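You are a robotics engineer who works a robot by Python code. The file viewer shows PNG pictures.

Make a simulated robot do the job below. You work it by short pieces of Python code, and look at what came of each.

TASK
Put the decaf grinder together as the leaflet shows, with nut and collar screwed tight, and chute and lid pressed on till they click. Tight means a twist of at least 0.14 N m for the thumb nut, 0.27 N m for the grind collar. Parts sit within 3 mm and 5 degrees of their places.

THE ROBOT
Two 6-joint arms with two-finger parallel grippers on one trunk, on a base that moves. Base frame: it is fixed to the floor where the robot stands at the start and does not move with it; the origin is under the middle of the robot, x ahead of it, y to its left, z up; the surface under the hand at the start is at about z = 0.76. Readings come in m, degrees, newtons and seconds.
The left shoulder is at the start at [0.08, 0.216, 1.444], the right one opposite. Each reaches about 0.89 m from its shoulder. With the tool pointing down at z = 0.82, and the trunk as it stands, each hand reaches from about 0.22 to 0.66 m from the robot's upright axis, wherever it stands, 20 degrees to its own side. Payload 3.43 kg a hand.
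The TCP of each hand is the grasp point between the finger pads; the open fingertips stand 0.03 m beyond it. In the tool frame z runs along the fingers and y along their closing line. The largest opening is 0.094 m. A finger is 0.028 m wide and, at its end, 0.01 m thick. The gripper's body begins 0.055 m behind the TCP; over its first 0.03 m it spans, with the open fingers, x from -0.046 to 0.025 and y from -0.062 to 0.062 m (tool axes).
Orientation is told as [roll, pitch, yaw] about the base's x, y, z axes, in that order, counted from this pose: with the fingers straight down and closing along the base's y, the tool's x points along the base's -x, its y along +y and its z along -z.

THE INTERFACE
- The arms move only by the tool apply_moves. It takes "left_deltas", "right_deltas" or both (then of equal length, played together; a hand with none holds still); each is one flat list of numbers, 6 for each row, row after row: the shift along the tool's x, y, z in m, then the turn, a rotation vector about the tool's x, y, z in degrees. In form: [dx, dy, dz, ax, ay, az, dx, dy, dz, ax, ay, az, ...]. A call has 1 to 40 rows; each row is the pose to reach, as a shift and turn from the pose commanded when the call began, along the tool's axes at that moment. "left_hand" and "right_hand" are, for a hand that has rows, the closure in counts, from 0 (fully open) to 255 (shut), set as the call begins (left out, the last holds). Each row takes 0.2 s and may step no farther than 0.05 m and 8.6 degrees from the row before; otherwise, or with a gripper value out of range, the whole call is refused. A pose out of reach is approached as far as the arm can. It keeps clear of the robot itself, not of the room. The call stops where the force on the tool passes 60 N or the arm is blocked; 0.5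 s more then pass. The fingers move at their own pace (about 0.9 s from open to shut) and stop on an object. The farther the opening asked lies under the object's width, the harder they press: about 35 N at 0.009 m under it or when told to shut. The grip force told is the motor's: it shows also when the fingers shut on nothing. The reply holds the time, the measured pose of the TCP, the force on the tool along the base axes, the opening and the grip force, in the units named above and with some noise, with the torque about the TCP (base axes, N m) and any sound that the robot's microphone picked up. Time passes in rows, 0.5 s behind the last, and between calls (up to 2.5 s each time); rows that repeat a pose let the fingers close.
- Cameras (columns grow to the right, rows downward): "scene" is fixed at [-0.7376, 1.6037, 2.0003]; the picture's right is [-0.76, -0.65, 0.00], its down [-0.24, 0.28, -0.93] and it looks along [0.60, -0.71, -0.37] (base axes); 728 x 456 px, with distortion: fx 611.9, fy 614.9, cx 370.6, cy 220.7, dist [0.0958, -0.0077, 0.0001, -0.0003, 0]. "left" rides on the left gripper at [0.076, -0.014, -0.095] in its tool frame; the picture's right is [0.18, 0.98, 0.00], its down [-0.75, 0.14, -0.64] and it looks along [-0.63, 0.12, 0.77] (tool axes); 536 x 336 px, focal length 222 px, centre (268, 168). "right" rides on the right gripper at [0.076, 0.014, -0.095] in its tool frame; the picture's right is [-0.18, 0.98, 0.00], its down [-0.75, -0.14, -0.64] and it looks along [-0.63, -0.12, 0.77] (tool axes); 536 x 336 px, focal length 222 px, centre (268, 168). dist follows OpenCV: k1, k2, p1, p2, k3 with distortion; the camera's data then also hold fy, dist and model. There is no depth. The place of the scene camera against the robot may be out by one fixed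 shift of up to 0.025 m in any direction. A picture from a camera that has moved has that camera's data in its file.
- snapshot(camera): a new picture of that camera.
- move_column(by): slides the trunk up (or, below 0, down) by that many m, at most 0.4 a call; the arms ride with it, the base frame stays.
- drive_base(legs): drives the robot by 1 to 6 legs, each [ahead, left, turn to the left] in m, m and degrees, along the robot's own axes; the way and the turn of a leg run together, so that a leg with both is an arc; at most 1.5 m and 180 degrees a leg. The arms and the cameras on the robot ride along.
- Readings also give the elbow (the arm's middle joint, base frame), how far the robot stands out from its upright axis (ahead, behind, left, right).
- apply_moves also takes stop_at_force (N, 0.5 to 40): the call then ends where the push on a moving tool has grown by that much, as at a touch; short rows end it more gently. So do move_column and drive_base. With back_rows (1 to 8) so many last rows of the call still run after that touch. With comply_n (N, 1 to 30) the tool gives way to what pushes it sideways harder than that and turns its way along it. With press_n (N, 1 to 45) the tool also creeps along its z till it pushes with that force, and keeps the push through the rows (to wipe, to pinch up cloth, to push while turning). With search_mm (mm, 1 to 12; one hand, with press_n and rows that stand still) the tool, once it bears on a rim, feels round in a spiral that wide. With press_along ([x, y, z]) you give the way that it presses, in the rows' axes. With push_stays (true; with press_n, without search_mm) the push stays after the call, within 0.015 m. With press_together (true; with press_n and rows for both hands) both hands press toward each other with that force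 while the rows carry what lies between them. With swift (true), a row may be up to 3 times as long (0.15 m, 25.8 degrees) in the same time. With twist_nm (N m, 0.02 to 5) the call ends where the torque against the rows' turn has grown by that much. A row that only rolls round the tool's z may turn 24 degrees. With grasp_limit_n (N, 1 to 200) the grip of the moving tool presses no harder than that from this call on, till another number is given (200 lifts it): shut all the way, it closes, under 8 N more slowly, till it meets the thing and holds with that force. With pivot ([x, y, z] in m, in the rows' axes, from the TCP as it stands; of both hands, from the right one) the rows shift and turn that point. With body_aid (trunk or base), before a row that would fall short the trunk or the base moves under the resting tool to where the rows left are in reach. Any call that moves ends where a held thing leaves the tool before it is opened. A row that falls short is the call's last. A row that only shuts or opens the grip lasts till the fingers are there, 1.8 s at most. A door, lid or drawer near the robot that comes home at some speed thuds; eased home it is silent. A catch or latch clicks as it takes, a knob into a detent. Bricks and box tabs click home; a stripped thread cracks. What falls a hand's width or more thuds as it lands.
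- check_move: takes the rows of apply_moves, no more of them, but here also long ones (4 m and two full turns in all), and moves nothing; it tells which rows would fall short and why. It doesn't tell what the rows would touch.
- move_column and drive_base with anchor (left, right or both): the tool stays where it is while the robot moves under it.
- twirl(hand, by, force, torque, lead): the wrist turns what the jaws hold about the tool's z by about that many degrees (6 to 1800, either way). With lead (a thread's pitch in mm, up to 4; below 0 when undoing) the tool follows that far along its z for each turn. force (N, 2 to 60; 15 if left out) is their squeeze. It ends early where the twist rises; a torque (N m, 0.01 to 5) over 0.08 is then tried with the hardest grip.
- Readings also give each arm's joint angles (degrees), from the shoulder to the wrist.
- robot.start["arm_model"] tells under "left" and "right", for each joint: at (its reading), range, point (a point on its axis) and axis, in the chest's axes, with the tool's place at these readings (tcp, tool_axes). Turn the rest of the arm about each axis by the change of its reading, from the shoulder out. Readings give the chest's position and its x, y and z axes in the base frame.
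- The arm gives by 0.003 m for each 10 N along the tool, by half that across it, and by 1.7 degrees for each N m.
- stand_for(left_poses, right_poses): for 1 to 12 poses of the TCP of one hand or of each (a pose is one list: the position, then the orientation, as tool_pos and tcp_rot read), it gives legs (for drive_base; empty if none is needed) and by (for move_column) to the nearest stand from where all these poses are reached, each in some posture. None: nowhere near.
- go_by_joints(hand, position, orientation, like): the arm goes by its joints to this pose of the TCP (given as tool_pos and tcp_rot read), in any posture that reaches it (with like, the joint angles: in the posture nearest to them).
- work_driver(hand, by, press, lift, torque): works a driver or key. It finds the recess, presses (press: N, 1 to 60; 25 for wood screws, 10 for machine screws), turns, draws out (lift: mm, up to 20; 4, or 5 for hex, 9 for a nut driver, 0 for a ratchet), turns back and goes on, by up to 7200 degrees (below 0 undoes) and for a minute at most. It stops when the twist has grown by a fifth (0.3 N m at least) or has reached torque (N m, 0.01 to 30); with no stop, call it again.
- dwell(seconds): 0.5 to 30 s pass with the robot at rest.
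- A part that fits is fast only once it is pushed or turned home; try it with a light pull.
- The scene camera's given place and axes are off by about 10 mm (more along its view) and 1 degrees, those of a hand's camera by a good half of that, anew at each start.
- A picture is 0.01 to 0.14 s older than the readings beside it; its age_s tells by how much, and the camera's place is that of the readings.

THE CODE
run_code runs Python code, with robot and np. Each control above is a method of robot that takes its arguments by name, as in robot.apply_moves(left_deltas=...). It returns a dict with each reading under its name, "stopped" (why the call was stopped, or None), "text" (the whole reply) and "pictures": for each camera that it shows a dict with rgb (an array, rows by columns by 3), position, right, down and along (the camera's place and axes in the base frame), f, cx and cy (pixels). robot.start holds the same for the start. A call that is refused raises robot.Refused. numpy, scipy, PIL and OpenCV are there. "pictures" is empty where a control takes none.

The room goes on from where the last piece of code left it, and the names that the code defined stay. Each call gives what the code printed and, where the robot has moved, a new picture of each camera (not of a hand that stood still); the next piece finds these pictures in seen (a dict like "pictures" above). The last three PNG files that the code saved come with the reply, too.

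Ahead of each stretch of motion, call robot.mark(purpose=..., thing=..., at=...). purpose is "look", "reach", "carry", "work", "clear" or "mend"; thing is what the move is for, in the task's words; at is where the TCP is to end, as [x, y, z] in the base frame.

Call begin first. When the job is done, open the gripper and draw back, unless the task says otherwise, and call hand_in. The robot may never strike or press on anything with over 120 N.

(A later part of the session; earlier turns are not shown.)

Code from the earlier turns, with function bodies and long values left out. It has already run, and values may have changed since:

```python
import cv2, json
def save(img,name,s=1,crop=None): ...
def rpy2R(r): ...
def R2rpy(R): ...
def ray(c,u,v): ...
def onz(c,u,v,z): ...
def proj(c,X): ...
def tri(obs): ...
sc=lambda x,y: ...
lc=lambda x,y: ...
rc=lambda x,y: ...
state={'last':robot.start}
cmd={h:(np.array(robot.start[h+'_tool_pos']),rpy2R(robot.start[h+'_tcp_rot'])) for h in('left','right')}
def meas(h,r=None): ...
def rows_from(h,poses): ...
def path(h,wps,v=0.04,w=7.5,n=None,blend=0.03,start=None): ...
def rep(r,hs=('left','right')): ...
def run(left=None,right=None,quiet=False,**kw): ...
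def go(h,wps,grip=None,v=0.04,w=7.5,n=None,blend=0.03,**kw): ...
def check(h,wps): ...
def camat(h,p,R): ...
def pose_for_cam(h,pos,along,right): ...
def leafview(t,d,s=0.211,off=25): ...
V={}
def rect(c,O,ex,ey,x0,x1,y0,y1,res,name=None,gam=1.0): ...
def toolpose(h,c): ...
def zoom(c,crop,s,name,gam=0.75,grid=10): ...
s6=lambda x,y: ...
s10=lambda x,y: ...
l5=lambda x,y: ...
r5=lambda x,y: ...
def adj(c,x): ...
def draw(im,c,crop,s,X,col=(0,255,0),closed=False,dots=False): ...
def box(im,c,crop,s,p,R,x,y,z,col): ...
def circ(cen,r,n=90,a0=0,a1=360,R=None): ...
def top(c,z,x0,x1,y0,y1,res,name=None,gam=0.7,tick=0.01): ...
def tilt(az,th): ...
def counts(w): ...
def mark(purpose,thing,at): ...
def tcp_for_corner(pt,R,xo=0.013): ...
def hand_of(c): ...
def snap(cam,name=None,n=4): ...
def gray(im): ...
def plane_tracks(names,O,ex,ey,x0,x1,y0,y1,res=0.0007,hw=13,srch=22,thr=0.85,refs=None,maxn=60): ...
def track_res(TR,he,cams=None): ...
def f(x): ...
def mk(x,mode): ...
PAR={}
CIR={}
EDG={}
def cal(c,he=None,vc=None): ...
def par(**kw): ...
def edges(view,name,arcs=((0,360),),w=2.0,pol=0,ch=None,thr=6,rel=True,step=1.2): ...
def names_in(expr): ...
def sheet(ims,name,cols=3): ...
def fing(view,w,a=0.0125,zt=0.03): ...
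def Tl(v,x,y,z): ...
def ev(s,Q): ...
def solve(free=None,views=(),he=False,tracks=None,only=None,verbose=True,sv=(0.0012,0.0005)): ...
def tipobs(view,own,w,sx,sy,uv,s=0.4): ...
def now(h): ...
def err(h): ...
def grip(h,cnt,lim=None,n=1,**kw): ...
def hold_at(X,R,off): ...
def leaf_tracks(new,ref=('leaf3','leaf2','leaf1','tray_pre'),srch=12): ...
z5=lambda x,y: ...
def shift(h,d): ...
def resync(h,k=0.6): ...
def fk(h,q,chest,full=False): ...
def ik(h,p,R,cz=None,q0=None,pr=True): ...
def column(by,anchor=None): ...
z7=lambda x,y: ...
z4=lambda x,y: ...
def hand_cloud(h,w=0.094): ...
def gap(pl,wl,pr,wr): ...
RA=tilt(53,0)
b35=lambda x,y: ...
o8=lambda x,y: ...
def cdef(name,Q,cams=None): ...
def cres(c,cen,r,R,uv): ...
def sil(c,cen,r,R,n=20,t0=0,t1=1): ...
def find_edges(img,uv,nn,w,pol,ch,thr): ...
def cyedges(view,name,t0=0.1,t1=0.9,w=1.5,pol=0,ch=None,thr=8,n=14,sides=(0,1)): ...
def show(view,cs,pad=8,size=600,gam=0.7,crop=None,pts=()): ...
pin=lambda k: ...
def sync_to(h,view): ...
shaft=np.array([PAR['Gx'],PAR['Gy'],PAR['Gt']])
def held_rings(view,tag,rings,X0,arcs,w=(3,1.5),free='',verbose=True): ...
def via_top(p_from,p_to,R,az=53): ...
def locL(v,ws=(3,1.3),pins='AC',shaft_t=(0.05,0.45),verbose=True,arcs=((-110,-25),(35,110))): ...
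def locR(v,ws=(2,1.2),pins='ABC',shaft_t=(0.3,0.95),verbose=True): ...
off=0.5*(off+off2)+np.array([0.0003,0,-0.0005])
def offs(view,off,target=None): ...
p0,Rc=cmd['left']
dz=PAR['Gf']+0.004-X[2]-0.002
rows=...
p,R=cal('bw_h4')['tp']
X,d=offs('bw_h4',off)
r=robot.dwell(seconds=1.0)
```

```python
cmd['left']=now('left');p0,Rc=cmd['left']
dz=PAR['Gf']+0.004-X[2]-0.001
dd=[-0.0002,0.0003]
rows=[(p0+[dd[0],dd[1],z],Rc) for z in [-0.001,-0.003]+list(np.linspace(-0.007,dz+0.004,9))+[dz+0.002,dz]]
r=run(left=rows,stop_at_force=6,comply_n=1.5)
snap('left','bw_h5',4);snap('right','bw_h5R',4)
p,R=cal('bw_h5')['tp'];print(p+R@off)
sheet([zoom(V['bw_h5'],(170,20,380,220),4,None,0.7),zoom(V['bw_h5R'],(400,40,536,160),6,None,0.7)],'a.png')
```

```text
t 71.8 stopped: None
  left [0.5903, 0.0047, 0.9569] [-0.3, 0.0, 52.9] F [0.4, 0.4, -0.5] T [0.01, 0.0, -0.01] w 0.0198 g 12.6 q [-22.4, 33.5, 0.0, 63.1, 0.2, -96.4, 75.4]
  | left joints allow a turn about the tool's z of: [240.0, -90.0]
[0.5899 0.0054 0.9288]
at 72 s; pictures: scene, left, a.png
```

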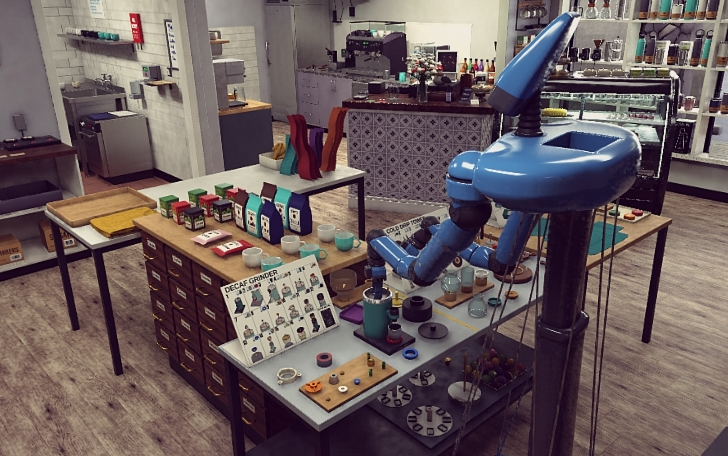

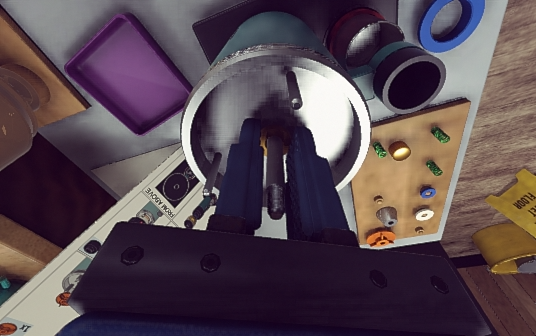

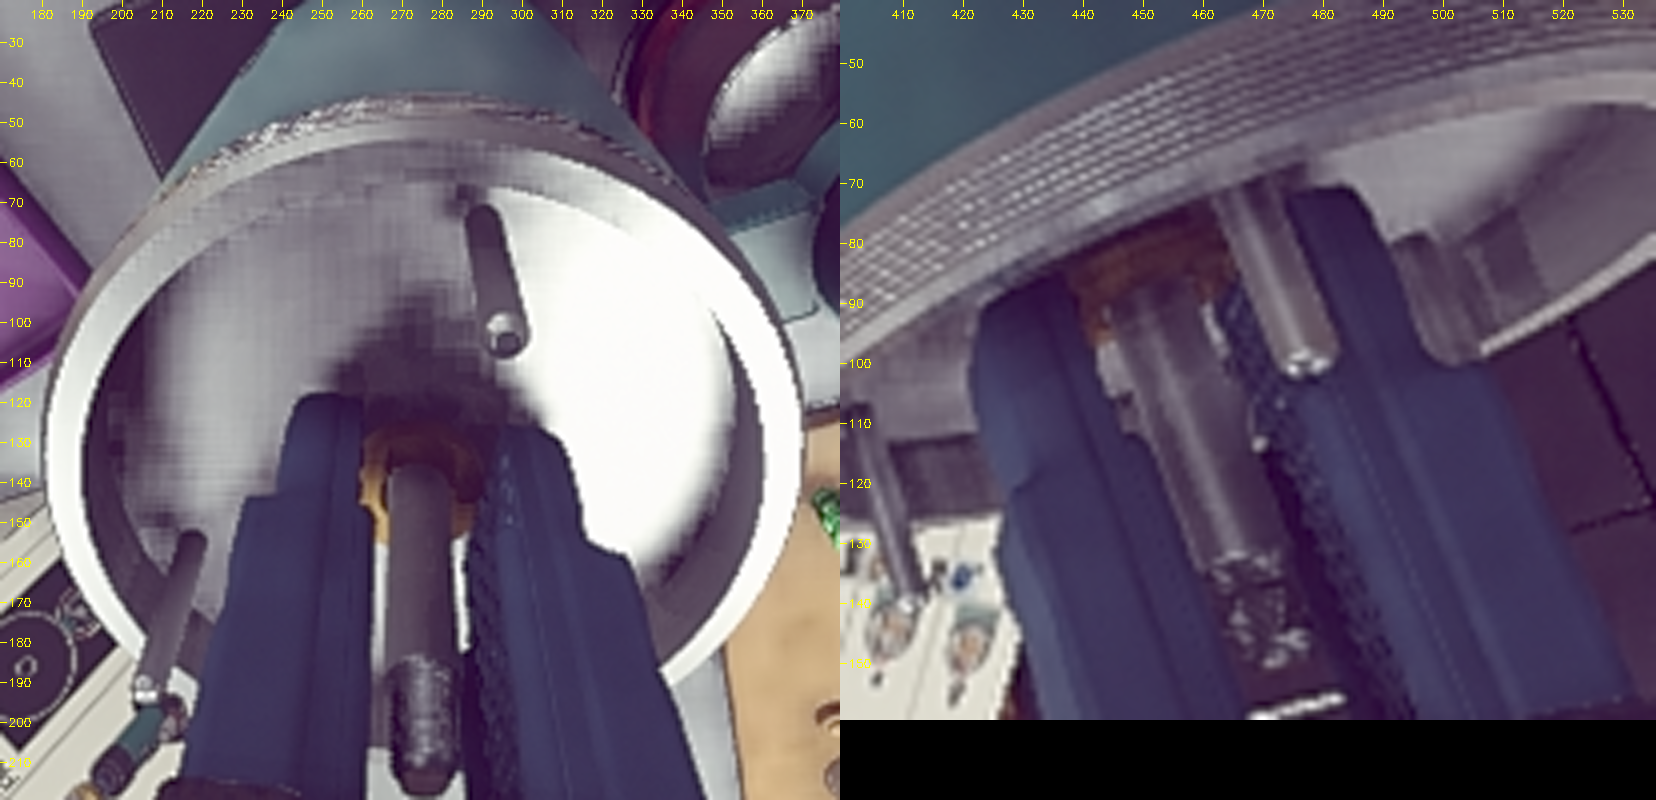

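```python
def leave_top(dest,zc=1.028,az=53,R=None):
    p0,Rc=cmd['left']; zc=max(zc,p0[2]+0.012)
    return [(np.array([p0[0],p0[1],zc+0.006]),Rc),(np.array([0.583,max(0.085,p0[1]+0.05),min(zc,1.03)+0.002]),tilt(az,0)),(np.array([0.5*(0.583+dest[0])+0.01,0.5*(0.085+dest[1]),0.5*(zc+dest[2])+0.005]),tilt(az,0)),(np.array(dest),RA if R is None else R)]
cmd['left']=now('left')
mark('clear','brass washer',cmd['left'][0]+[0,0,0.075])
r=grip('left',counts(0.029),quiet=True)
ww=np.array([PAR['whx'],PAR['why'],PAR['whz']])
mark('reach','white washer',[ww[0],ww[1],0.807])
r=go('left',leave_top([ww[0],ww[1],0.845]),v=0.04,blend=0.012)
err('left')
snap('left','ww_pre',4);snap('right','bw_doneR',4)
sheet([show('ww_pre',['wh_o','wh_i'],size=600,pad=30),zoom(V['bw_doneR'],(400,40,536,160),6,None,0.7)],'a.png')
```

```text
t 75.9 stopped: None
  left [0.4499, 0.3664, 0.8469] [0.0, 0.0, 53.0] F [0.4, 0.2, 0.8] T [0.03, 0.0, 0.0] w 0.0286 g 0.2 q [22.2, 7.0, 0.0, 82.8, 0.0, -89.8, 30.8]
  | left joints allow a turn about the tool's z of: [200.0, -140.0]
  now left [0.4515 0.3658 0.8465] [-0.04  0.05 52.99] now-cmd mm [2.8 1.2 1.5] [-0.06 -0.   -0.01]
at 76 s; pictures: scene, left, a.png
```

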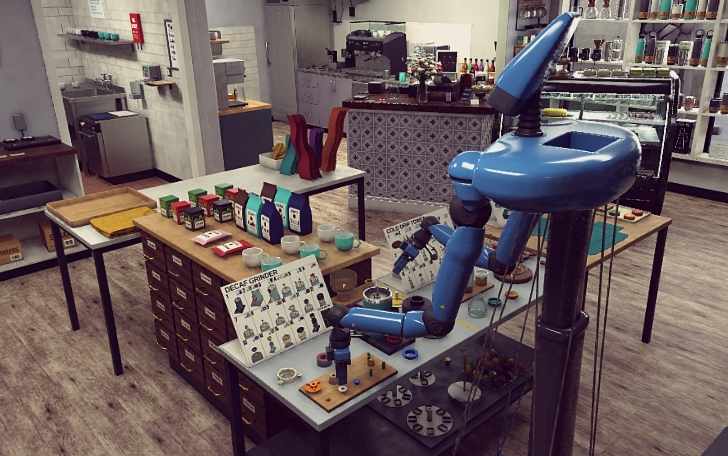

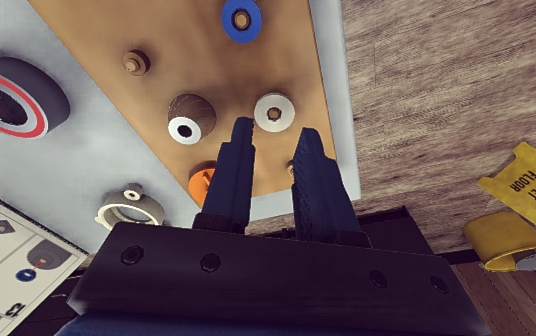

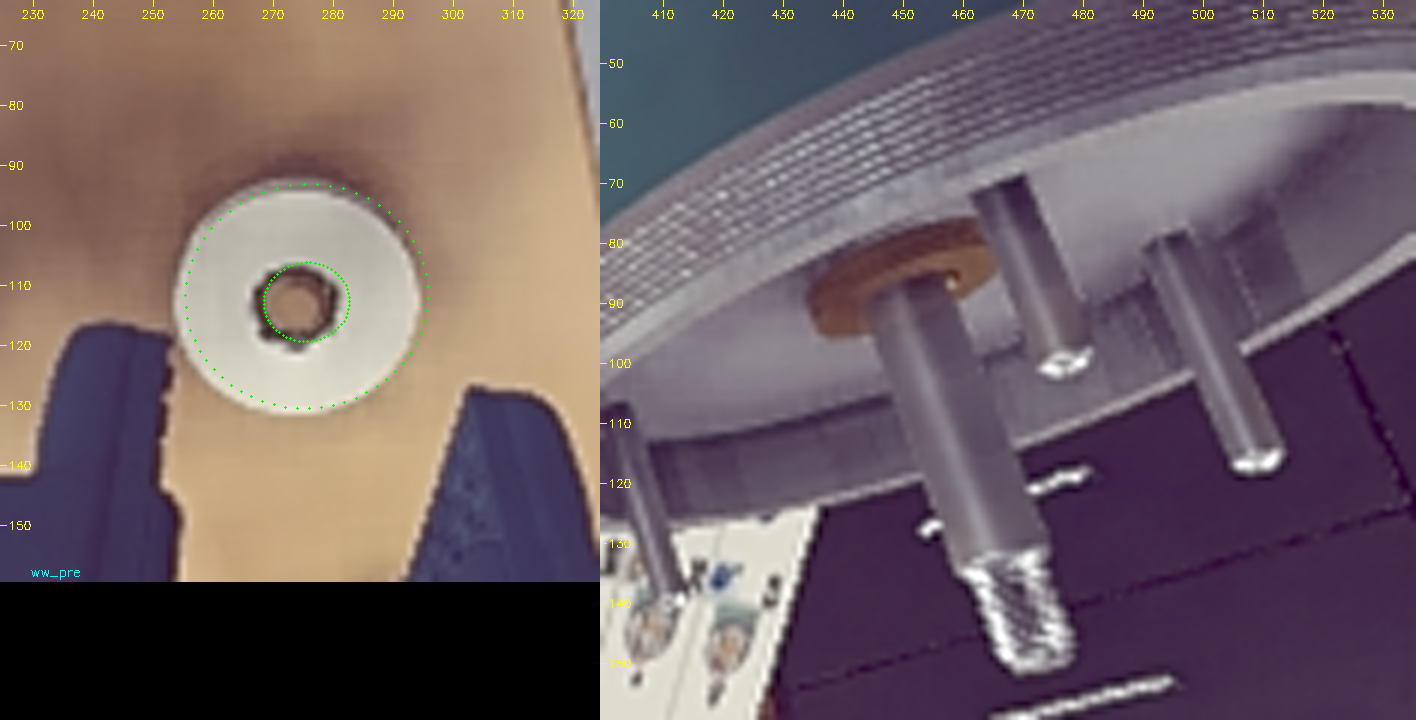

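```python
for w in(3,1.3):
    edges('ww_pre','wh_o',[(70,290)],w,-1,[0,.3,1]);edges('ww_pre','wh_b',[(-40,40)],w if w<2 else 1.5,-1,[0,.3,1]);edges('ww_pre','bl_o',[(80,280)],w,-1,[-.7,0,.7]);edges('ww_pre','bl_i',[(0,360)],min(w,1.5),1,[0,.3,.9])
    solve('zzz',views=['ww_pre'],verbose=w<2,sv=(0.0015,0.001))
sync_to('left','ww_pre');print(cmd['left'][0])
g=np.array([ww[0],ww[1],0.8072])
r=go('left',[(g,RA)],v=0.014,grip=counts(0.040),quiet=True)
r=grip('left',255,15)
snap('left','ww_held',4)
sheet([show('ww_held',['wh_o','wh_i','wh_b'],size=700,pad=20)],'a.png')
```

```text
rms px: ww_pre/bl_i:0.54
 vc ww_pre [-0.2   0.61 -0.24 -1.06  0.62 -1.5 ]
[0.4503 0.3664 0.845 ]
t 79.4 stopped: None
  left [0.4486, 0.3645, 0.8083] [0.1, 0.1, 53.0] F [-0.7, 0.2, 1.4] T [-0.03, 0.01, -0.02] w 0.0282 g 13.7 q [22.0, 8.0, 0.0, 74.8, 0.0, -82.9, 31.0]
  | left joints allow a turn about the tool's z of: [200.0, -140.0]
at 79 s; pictures: scene, left, a.png
```

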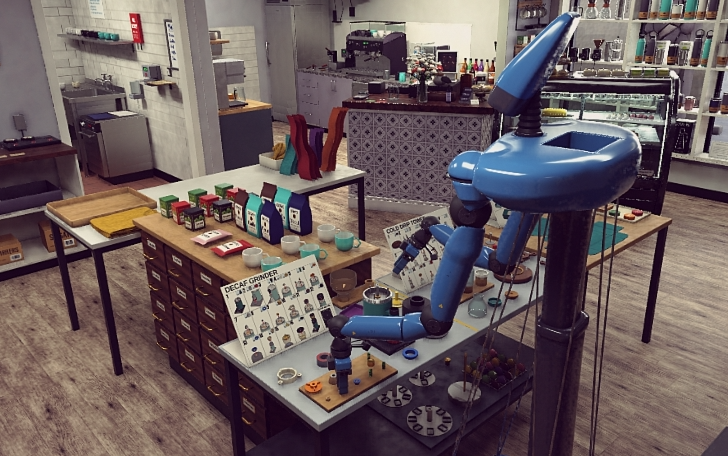

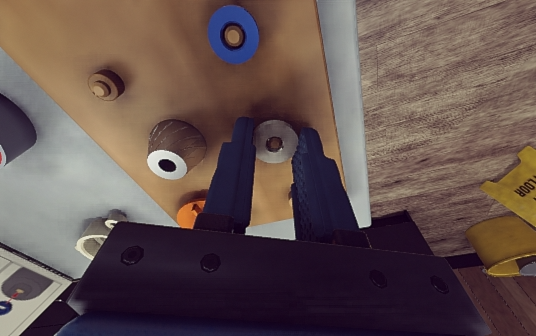

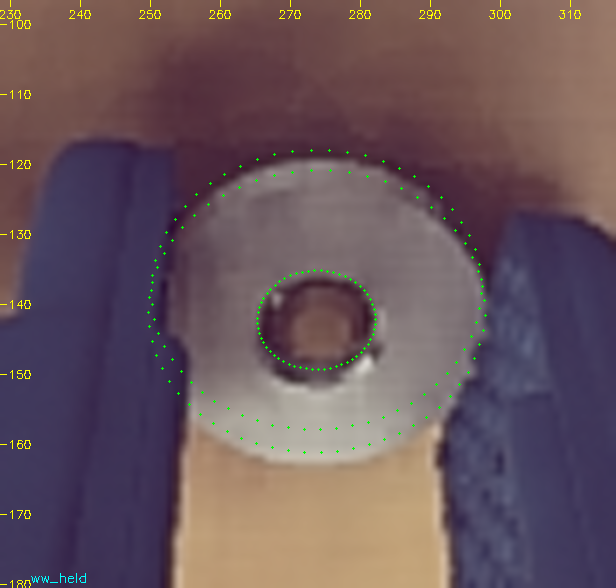

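```python
p,R=cal('ww_held')['tp']
WR={'_o':('0','who'),'_i':('0','whi'),'_b':('wht','who')}
off=held_rings('ww_held','w1',WR,np.array([PAR['whx'],PAR['why'],PAR['whz']]),{'_o':([(130,230)],0),'_i':([(0,360)],1),'_b':([(-50,50)],-1)},w=(2.5,1.2));print(off*1e3)
def carry_top(target,off,lift=0.03,R=None,v=0.04,az=53):
    R=RA if R is None else R
    resync('left',0.6);p0,Rc=cmd['left'];hov=hold_at(target,R,off);z=hov[0][2]
    wp=[(p0+[0,0,lift],Rc),(np.array([0.5*(p0[0]+0.583)+0.012,max(0.15,0.5*(p0[1]+0.09)),0.5*(p0[2]+lift+z)+0.02]),tilt(az,0)),(np.array([0.583,0.09,max(z,1.015)+0.003]),tilt(az,0)),hov]
    return go('left',wp,v=v,blend=0.015)
mark('carry','white washer',[shaft[0],shaft[1],0.96])
shaft=np.array([PAR['Gx'],PAR['Gy'],PAR['Gt']])
r=carry_top(shaft+[0,0,0.004+0.005],off)
snap('left','ww_hov',4);snap('right','ww_hovR',4)
locL('ww_hov',shaft_t=(0.25,0.4));locR('ww_hovR')
X,d=offs('ww_hov',off);PAR.update(w1x=X[0],w1y=X[1],w1z=X[2])
del EDG[('ww_held','w1_o')],EDG[('ww_held','w1_i')],EDG[('ww_held','w1_b')]
sheet([show('ww_hov',['cy_sh','w1_o','w1_i','w1_b','sh_t'],size=700),show('ww_hovR',['cy_th','w1_o','w1_b','sh_t'],size=700)],'a.png')
```

```text
w1x=448.7(0.1)  w1y=364.9(0.2)  w1z=784.0(0.3)
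rms px: ww_held/w1_i:0.61
[ 0.0313  0.2772 26.0943]
t 82.7 stopped: None
  left [0.5889, 0.0035, 1.0213] [0.1, 0.0, 53.0] F [-0.1, 0.1, -0.4] T [0.01, 0.0, 0.0] w 0.0282 g 13.3 q [-22.6, 34.8, 0.0, 72.4, 0.0, -107.2, 75.7]
  | left joints allow a turn about the tool's z of: [240.0, -90.0]

rms px: 
 vc ww_hov [-0.11 -0.11  1.17  0.76 -0.5   1.34]

rms px: 
 vc ww_hovR [ 0.2  -0.18 -0.92 -0.18  0.2  -0.19]
  part at [590.4   3.8 996.5] shift [0.67 2.15]
at 83 s; pictures: scene, left, a.png
```

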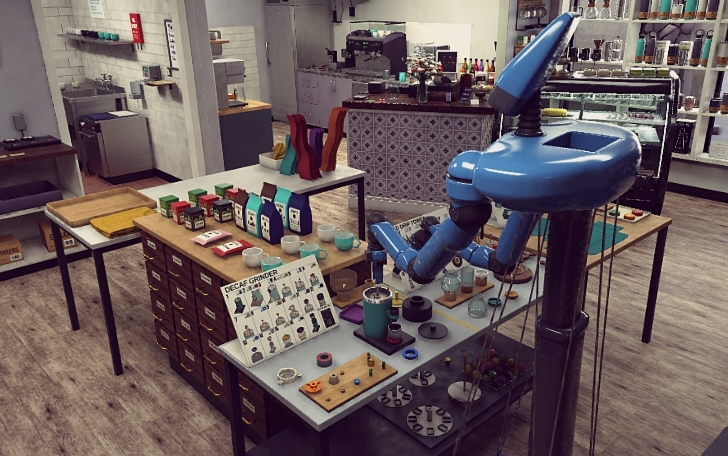

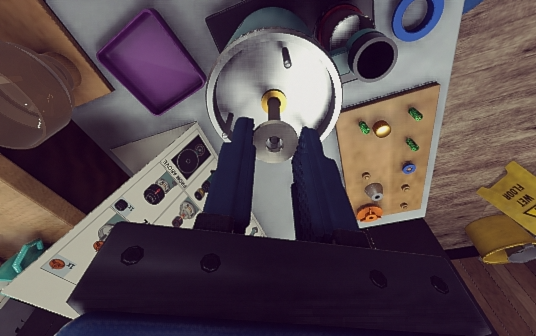

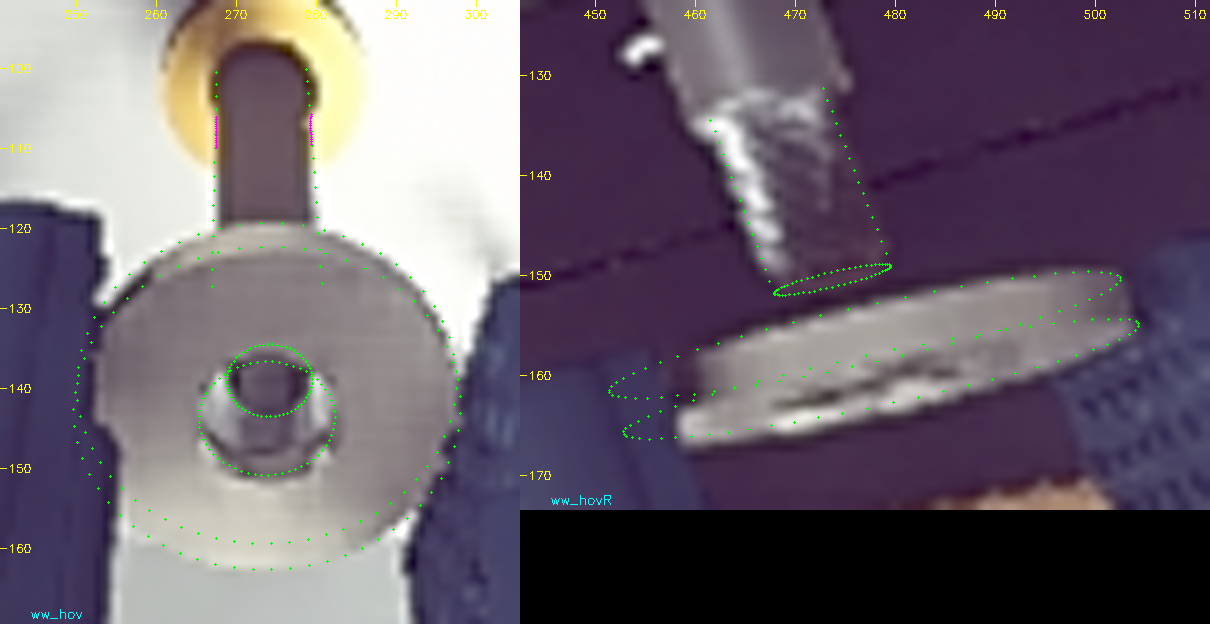

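```python
def sink(d,dz,first=0.003,stop=4.5,comply=1.5,step=0.004,h='left'):
    p0,Rc=cmd[h]; n=int(np.ceil((abs(dz)-first-0.002)/step))
    zs=[-first/2,-first]+list(np.linspace(-first,dz+0.002,n+1)[1:])+[dz]
    rows=[(p0+[d[0]*(0.7 if i==0 else 1),d[1]*(0.7 if i==0 else 1),z],Rc) for i,z in enumerate(zs)]
    kw={'comply_n':comply} if comply else {}
    r=run(**{h:rows},stop_at_force=stop,**kw); cmd[h]=now(h); return r
r=sink(d*[0.9,0.85],PAR['Gf']+0.008-X[2]-0.001)
snap('left','ww_h2',4);snap('right','ww_h2R',4)
p,R=cal('ww_h2')['tp'];print(p+R@off)
sheet([zoom(V['ww_h2'],(170,20,380,220),4,None,0.7),zoom(V['ww_h2R'],(400,40,536,170),6,None,0.7)],'a.png')
```

```text
t 86.7 stopped: None
  left [0.5907, 0.0055, 0.9593] [0.0, 0.0, 53.0] F [-0.4, 0.1, 3.0] T [0.08, 0.03, 0.02] w 0.0276 g 12.9 q [-22.4, 33.7, 0.0, 62.9, 0.0, -96.7, 75.4]
  | left joints allow a turn about the tool's z of: [240.0, -90.0]
[0.591  0.0057 0.9321]
at 87 s; pictures: scene, left, a.png
```

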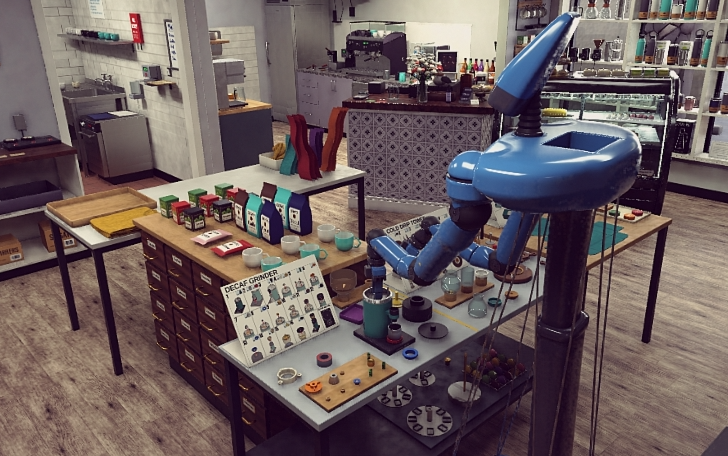

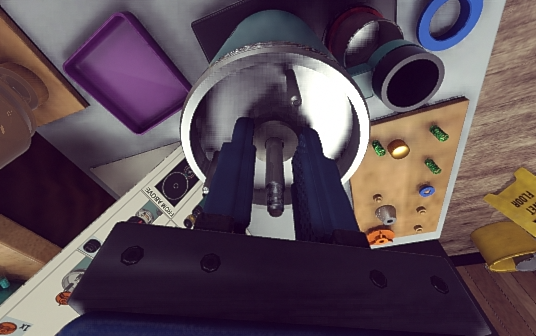

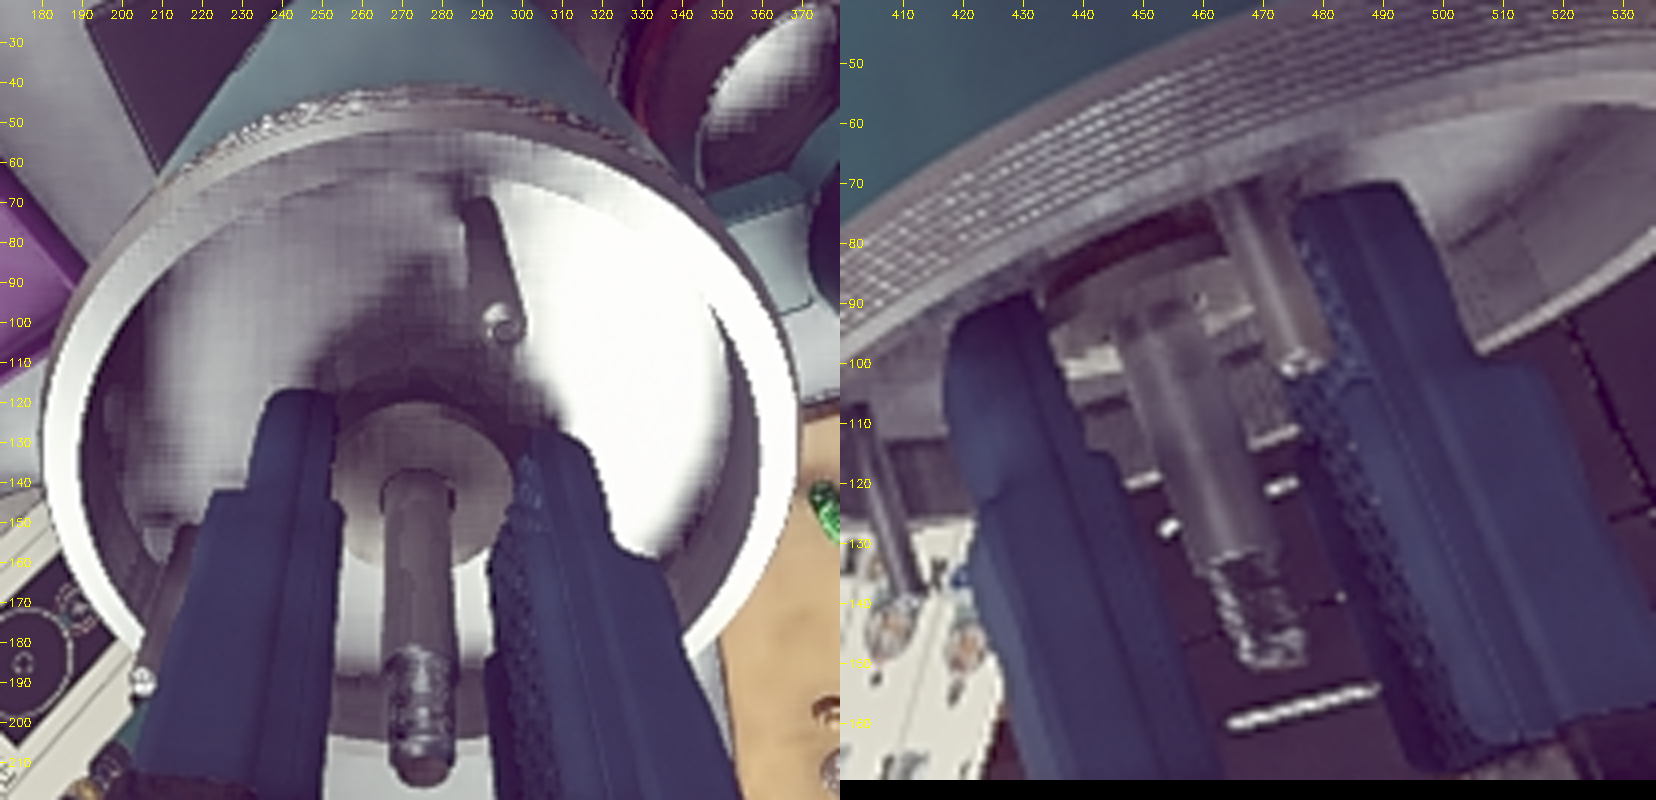

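```python
snap('scene','scene5',4)
sheet([zoom(V['bw_held'],(450,0,536,50),9,None),zoom(V['ww_h2'],(365,118,455,182),9,None),zoom(V['bw_hov'],(350,100,430,158),10,None),zoom(V['left0'],(35,0,105,58),10,None)],'a.png',2)
```

```text
at 87 s; pictures: a.png
```

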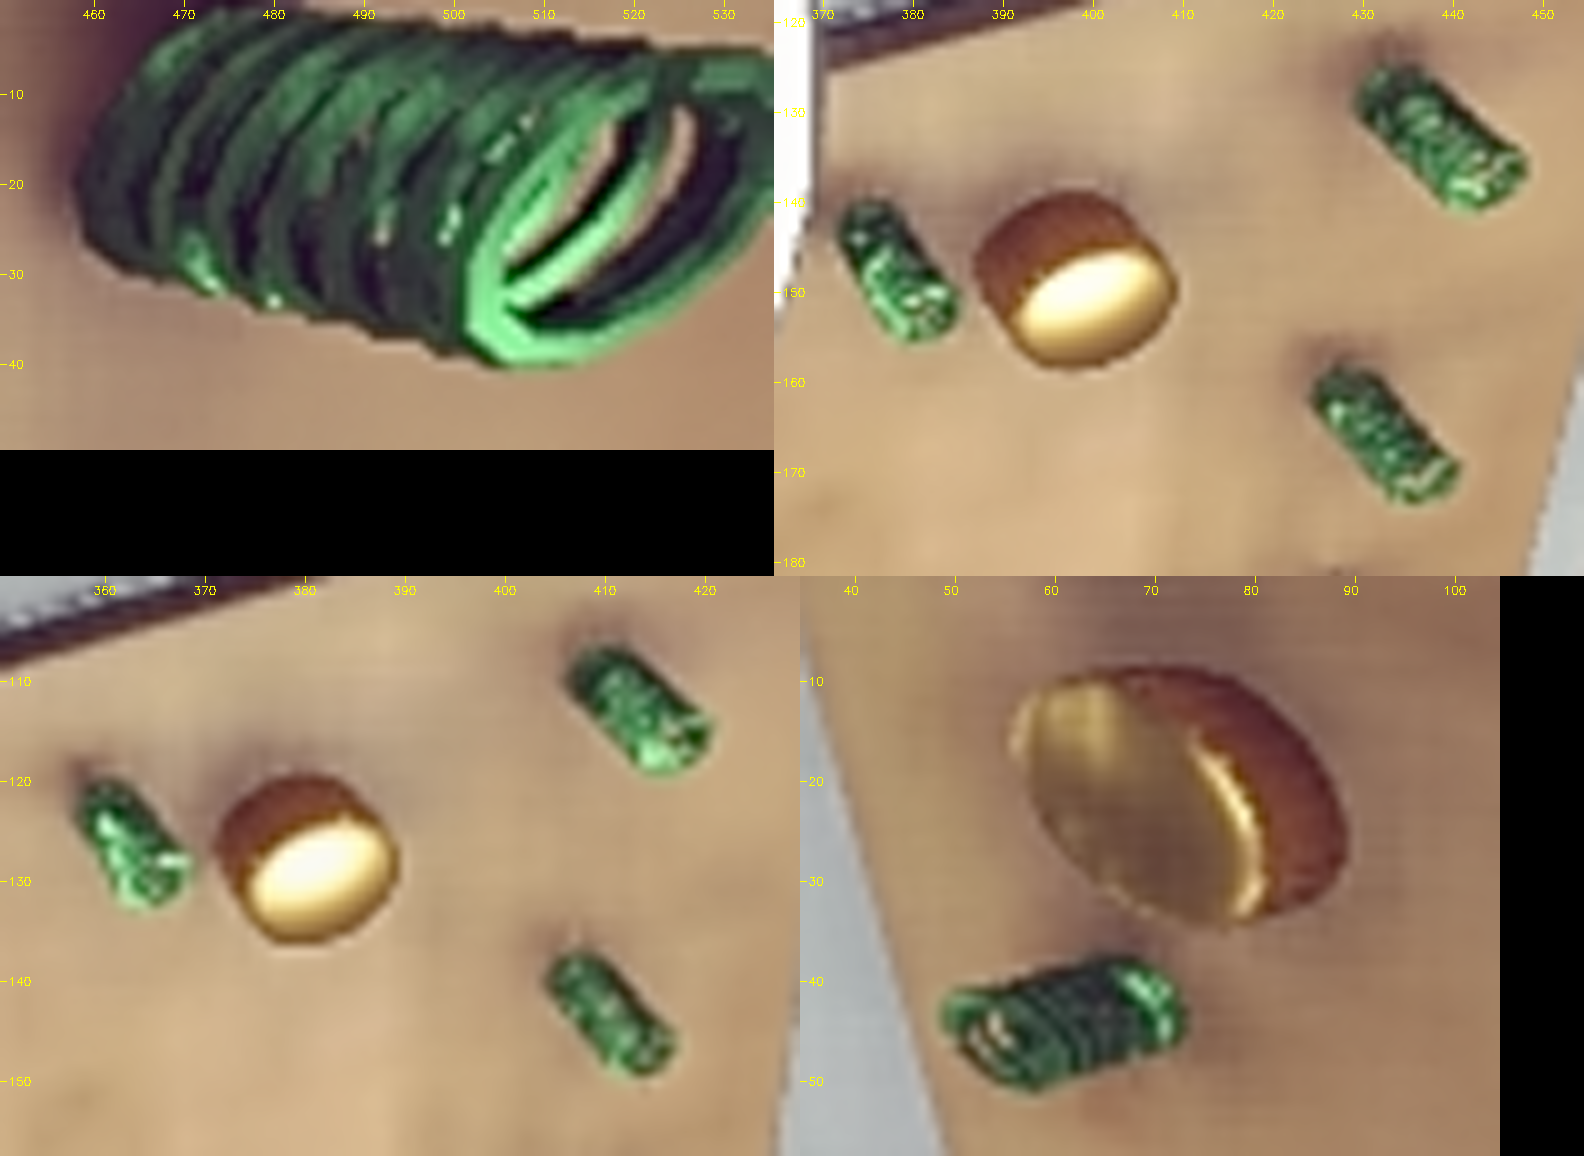

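```python
H=cal('bw_hov');L0c=cal('left0');BH=cal('bw_held')
h10=lambda x,y:(350+x/10-.5,100+(y-576)/10-.5); l10=lambda x,y:(35+(x-800)/10-.5,(y-576)/10-.5)
s1,_=tri([(H,*h10(152,880)),(L0c,*l10(1005,1042))]);print(s1,_)
s3,_=tri([(H,*h10(641,1050)),(BH,450+635/9,205/9)]);print(s3,_)
s2=onz(H,*h10(676,743),s1[2]);print(s2)
nt,_=tri([(H,*h10(323,882)),(L0c,*l10(1137,805))]);print(nt,_)
par(spz=s1[2],spr=0.0056,s1x=s1[0],s1y=s1[1],s2x=s2[0],s2y=s2[1],s3x=s3[0],s3y=s3[1],ntx=nt[0],nty=nt[1],ntz=nt[2],ntr=0.013)
for k in'123':
    CIR['s%s_t'%k]=('s%sx,s%sy,spz,spr'%(k,k),);CIR['s%s_b'%k]=('s%sx,s%sy,zB,spr'%(k,k),);CIR['cy_s'+k]=('s%sx,s%sy,zB,spr,spz'%(k,k),)
CIR.update(nt_t=('ntx,nty,ntz,ntr',),nt_b=('ntx,nty,zB,ntr',))
GR=[1,0,0]
def spring_edges(v,k,w):
    edges(v,'s%s_t'%k,[(105,255)],w,1,[1,-.5,0],thr=6);edges(v,'s%s_b'%k,[(-70,70)],w,1,GR,thr=6);cyedges(v,'cy_s'+k,0.1,0.9,w,1,GR,n=12)
for w in(2.5,1.3):
    for v in('bw_hov','ww_hov','bw_h2'):
        for k in'123': spring_edges(v,k,w)
        edges(v,'nt_t',[(105,255)],w,0,thr=5);edges(v,'nt_b',[(-70,70)],w,1,thr=5)
    spring_edges('left0','1',w);edges('left0','nt_b',[(-70,70)],w,1,thr=3);edges('left0','nt_t',[(105,255)],w,0,thr=3)
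    for v in('bw_held','bw_up'):
        spring_edges(v,'3',w+(2 if w>2 else 0));edges(v,'bl_o',[(80,280)],w,-1,[-.7,0,.7]);edges(v,'wh_o',[(0,360)],w,-1)
    solve('s1 s2 s3 sp nt',views=['bw_held','bw_up'],verbose=w<2)
SS=lambda k:['s%s_t'%k,'s%s_b'%k,'cy_s'+k]
sheet([show('bw_hov',SS('1')+SS('2')+SS('3')+['nt_t','nt_b'],size=700),show('left0',SS('1')+['nt_t','nt_b'],size=500),show('bw_up',SS('3'),size=500)],'a.png')
```

```text
[0.5007 0.17   0.7961] [0.0004, 0.0004]
[0.4325 0.2389 0.7995] [0.0006, 0.0006]
[0.4228 0.181  0.7961]
[0.4737 0.189  0.788 ] [0.0002, 0.0002]
spz=795.5(0.1)  spr=5.5(0.0)  s1x=500.7(0.1)  s1y=169.6(0.1)  s2x=422.6(0.1)  s2y=182.0(0.1)  s3x=432.5(0.1)  s3y=240.9(0.1)  ntx=473.9(0.1)  nty=189.6(0.1)  ntz=788.8(0.1)  ntr=12.0(0.1)
rms px: bw_hov/s1_t:0.58 bw_hov/s3_t:0.62 bw_hov/s3_b:0.56 ww_hov/s1_t:0.56 ww_hov/s3_b:0.63 bw_h2/s1_b:0.68 bw_h2/s3_b:1.03 left0/nt_t:0.72 bw_held/s3_t:0.66 bw_held/s3_b:0.72 bw_up/s3_t:0.85 bw_up/s3_b:0.75
 vc bw_held [-2.29 -0.67 -3.89  0.54  1.05 -0.37]
 vc bw_up [-1.38 -1.47 -1.1  -0.18  0.53 -0.45]
at 87 s; pictures: a.png
```

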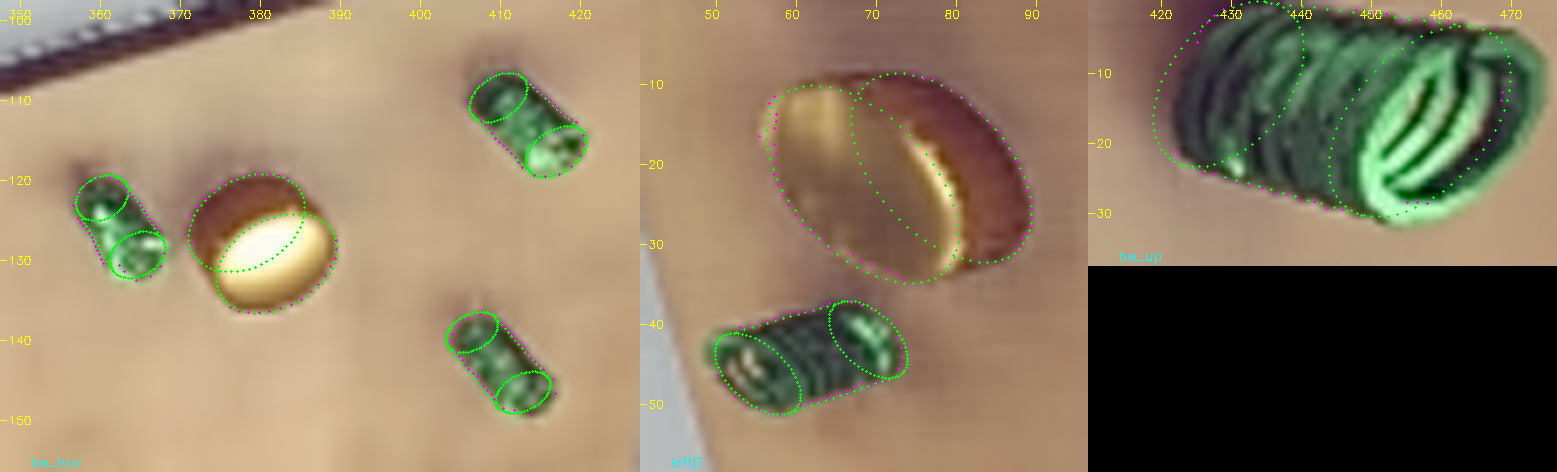

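```python
def pinxy(k): a=PAR['Gpa']+k*2*np.pi/3; return np.array([PAR['Gx']+PAR['Gpr']*np.cos(a),PAR['Gy']+PAR['Gpr']*np.sin(a)])
obsP=now('right')
for k in range(3):
    for az in(53,25,-10): print(k,np.round(pinxy(k)*1e3),az,[round(gap((np.array([*pinxy(k),z]),tilt(az,0)),0.02,obsP,0.048),3) for z in(0.972,1.015)],ik('left',np.array([*pinxy(k),1.018]),tilt(az,0),pr=False)[0][[5,6]].round())
def handmask(view,w):
    c=cal(view);p,R=c['tp'];m=np.zeros((336,536),np.uint8)
    def bx(x,y,z):
        X=np.array([p+R@np.array([a,b,d]) for a in x for b in y for d in z]); cv2.fillConvexPoly(m,cv2.convexHull(np.round(proj(c,X)).astype(np.int32)),1)
    for s in(-1,1):
        bx((-.0138,.0138),(s*w/2,s*(w/2+.011)),(0,.03));bx((-.0148,.0148),(s*w/2,s*(w/2+.02)),(-.055,.011));bx((-.017,.017),(s*w/2,s*(w/2+.028)),(-.055,-.03))
    m[205:]=1
    return cv2.dilate(m,np.ones((7,7),np.uint8))
def unmask(view,w,extra=None):
    m=handmask(view,w)
    if extra is not None: m=m|extra
    for k in list(EDG):
        if k[0]==view and len(EDG[k]):
            uv=np.clip(np.round(EDG[k]).astype(int),0,[535,335]); EDG[k]=EDG[k][m[uv[:,1],uv[:,0]]==0]
mark('clear','white washer',cmd['left'][0]+[0,0,0.075])
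r=grip('left',counts(0.037),quiet=True)
R1=tilt(-10,0)
mark('reach','spring 1',[PAR['s1x'],PAR['s1y'],0.819])
p0,Rc=cmd['left']
wp=[(np.array([p0[0],p0[1],1.034]),Rc),(np.array([0.578,0.09,1.028]),tilt(42,0)),(np.array([0.535,0.16,0.95]),tilt(15,0)),(np.array([PAR['s1x'],PAR['s1y'],0.85]),R1)]
r=go('left',wp,v=0.04,blend=0.012)
snap('left','s1_pre',4);snap('right','ww_doneR',4)
sheet([show('s1_pre',SS('1')+['nt_t','nt_b'],size=700,pad=20),zoom(V['ww_doneR'],(400,40,536,160),6,None,0.7)],'a.png')
```

```text
0 [632.   1.] 53 [np.float64(0.031), np.float64(0.047)] [-100.   74.]
0 [632.   1.] 25 [np.float64(0.054), np.float64(0.062)] [-100.   46.]
0 [632.   1.] -10 [np.float64(0.073), np.float64(0.077)] [-100.   11.]
1 [576.  44.] 53 [np.float64(0.073), np.float64(0.078)] [-110.   72.]
1 [576.  44.] 25 [np.float64(0.104), np.float64(0.105)] [-110.   44.]
1 [576.  44.] -10 [np.float64(0.108), np.float64(0.109)] [-110.    9.]
2 [566. -26.] 53 [np.float64(0.018), np.float64(0.018)] [-108.   79.]
2 [566. -26.] 25 [np.float64(0.035), np.float64(0.038)] [-108.   51.]
2 [566. -26.] -10 [np.float64(0.037), np.float64(0.04)] [-108.   16.]
t 90.9 stopped: None
  left [0.4987, 0.1706, 0.8511] [0.5, 0.1, -10.5] F [-0.1, -0.1, -0.3] T [-0.03, -0.01, 0.0] w 0.0361 g 0.0 q [-6.3, 10.7, 0.0, 78.9, -0.4, -89.6, -4.2]
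  | left joints allow a turn about the tool's z of: [160.0, -170.0]
at 91 s; pictures: scene, left, a.png
```

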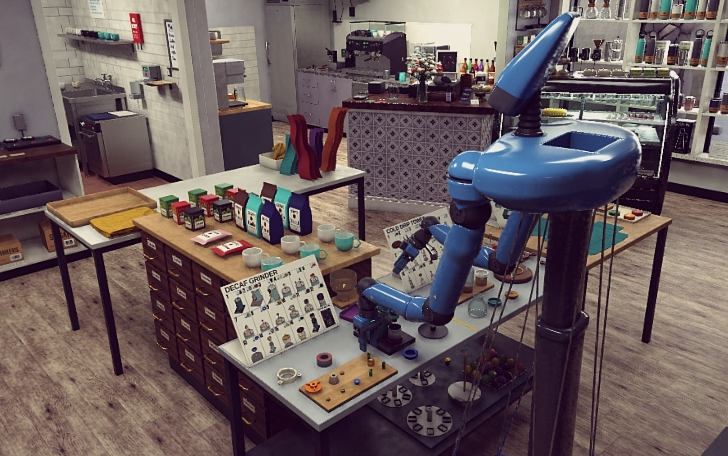

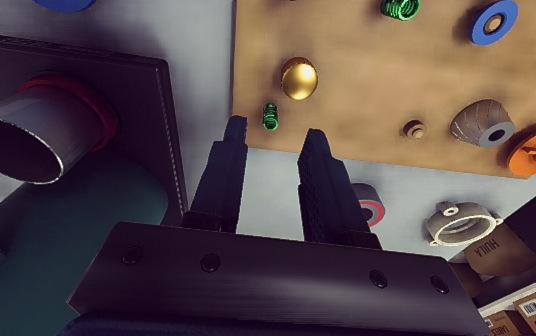

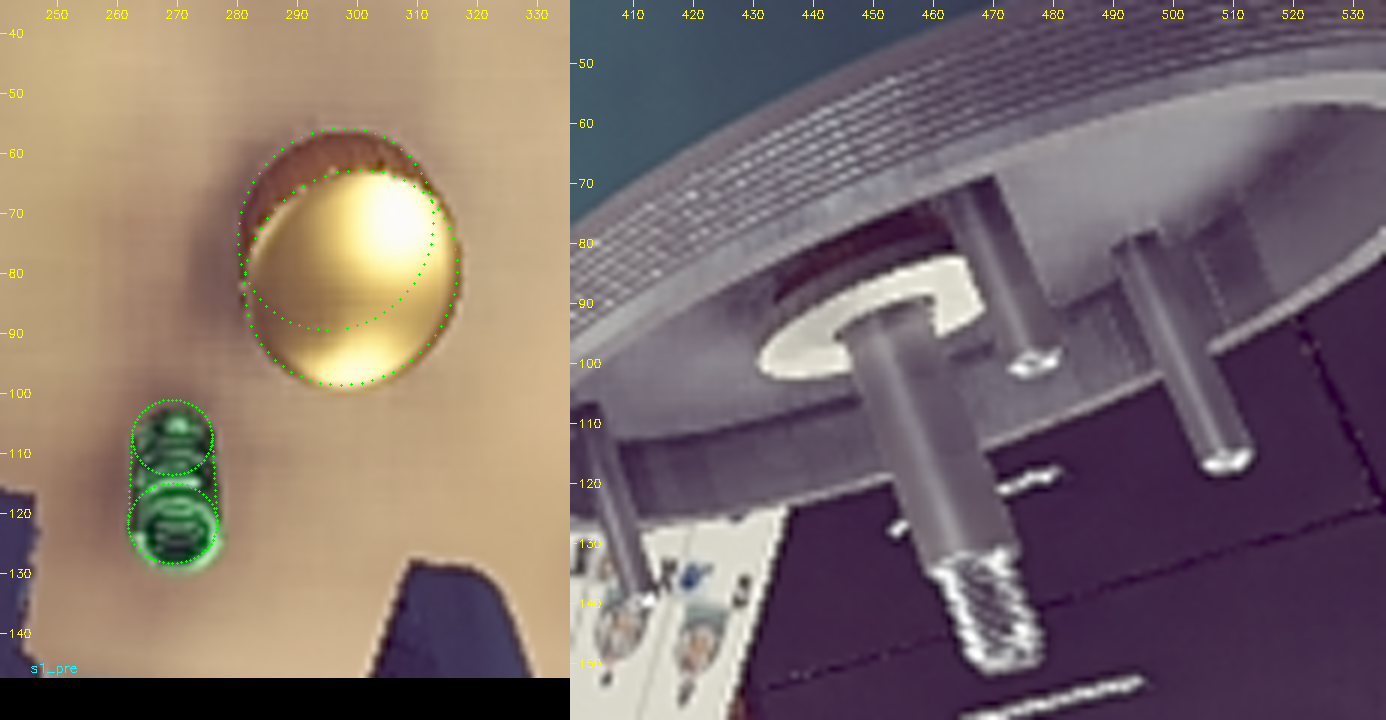

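```python
PAR['spz']=0.797
for v in('bw_held','bw_up'):
    for k in list(EDG):
        if k[0]==v and 's3' in k[1]: del EDG[k]
for w in(2.5,1.3):
    spring_edges('s1_pre','1',w);edges('s1_pre','nt_b',[(-70,70)],w,1,thr=5);edges('s1_pre','bl_o',[(80,280)],w,-1,[-.7,0,.7]);spring_edges('s1_pre','3',w+(1.5 if w>2 else 0))
    solve('s1 s2 s3 sp nt',views=['s1_pre'],verbose=w<2,sv=(0.0015,0.001))
sync_to('left','s1_pre');print(cmd['left'][0])
GD=0.008
g=np.array([PAR['s1x'],PAR['s1y'],PAR['spz']-GD+0.030])
r=go('left',[(g,R1)],v=0.012,grip=counts(0.021),quiet=True)
r=grip('left',255,8)
snap('left','s1_held',4)
sheet([show('s1_pre',SS('1')+['nt_t','nt_b'],size=600,pad=20),show('s1_pre',SS('3'),size=400),show('s1_held',SS('1')+['nt_t','nt_b'],size=600,pad=20)],'a.png')
```

```text
spz=795.4(0.1)  spr=5.4(0.0)  s1x=500.7(0.1)  s1y=169.6(0.1)  s2x=422.6(0.1)  s2y=182.0(0.1)  s3x=431.9(0.1)  s3y=242.0(0.1)  ntx=473.8(0.1)  nty=189.6(0.1)  ntz=788.6(0.1)  ntr=12.1(0.0)
rms px: bw_hov/s1_t:0.57 ww_hov/s1_t:0.57 bw_h2/s1_b:0.66 bw_h2/s3_b:0.69 left0/nt_t:0.74 s1_pre/s1_t:0.67 s1_pre/s3_t:0.55
 vc s1_pre [-4.44 -0.65  4.39 -0.3   0.94 -1.45]
[0.4994 0.1719 0.8505]
t 93.3 stopped: None
  left [0.5003, 0.1689, 0.8178] [0.2, 0.1, -10.0] F [-0.3, -0.3, 0.5] T [0.03, 0.01, -0.01] w 0.0112 g 8.6 q [-6.4, 12.3, 0.0, 70.6, -0.2, -83.0, -3.5]
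  | left joints allow a turn about the tool's z of: [160.0, -170.0]
at 93 s; pictures: scene, left, a.png
```

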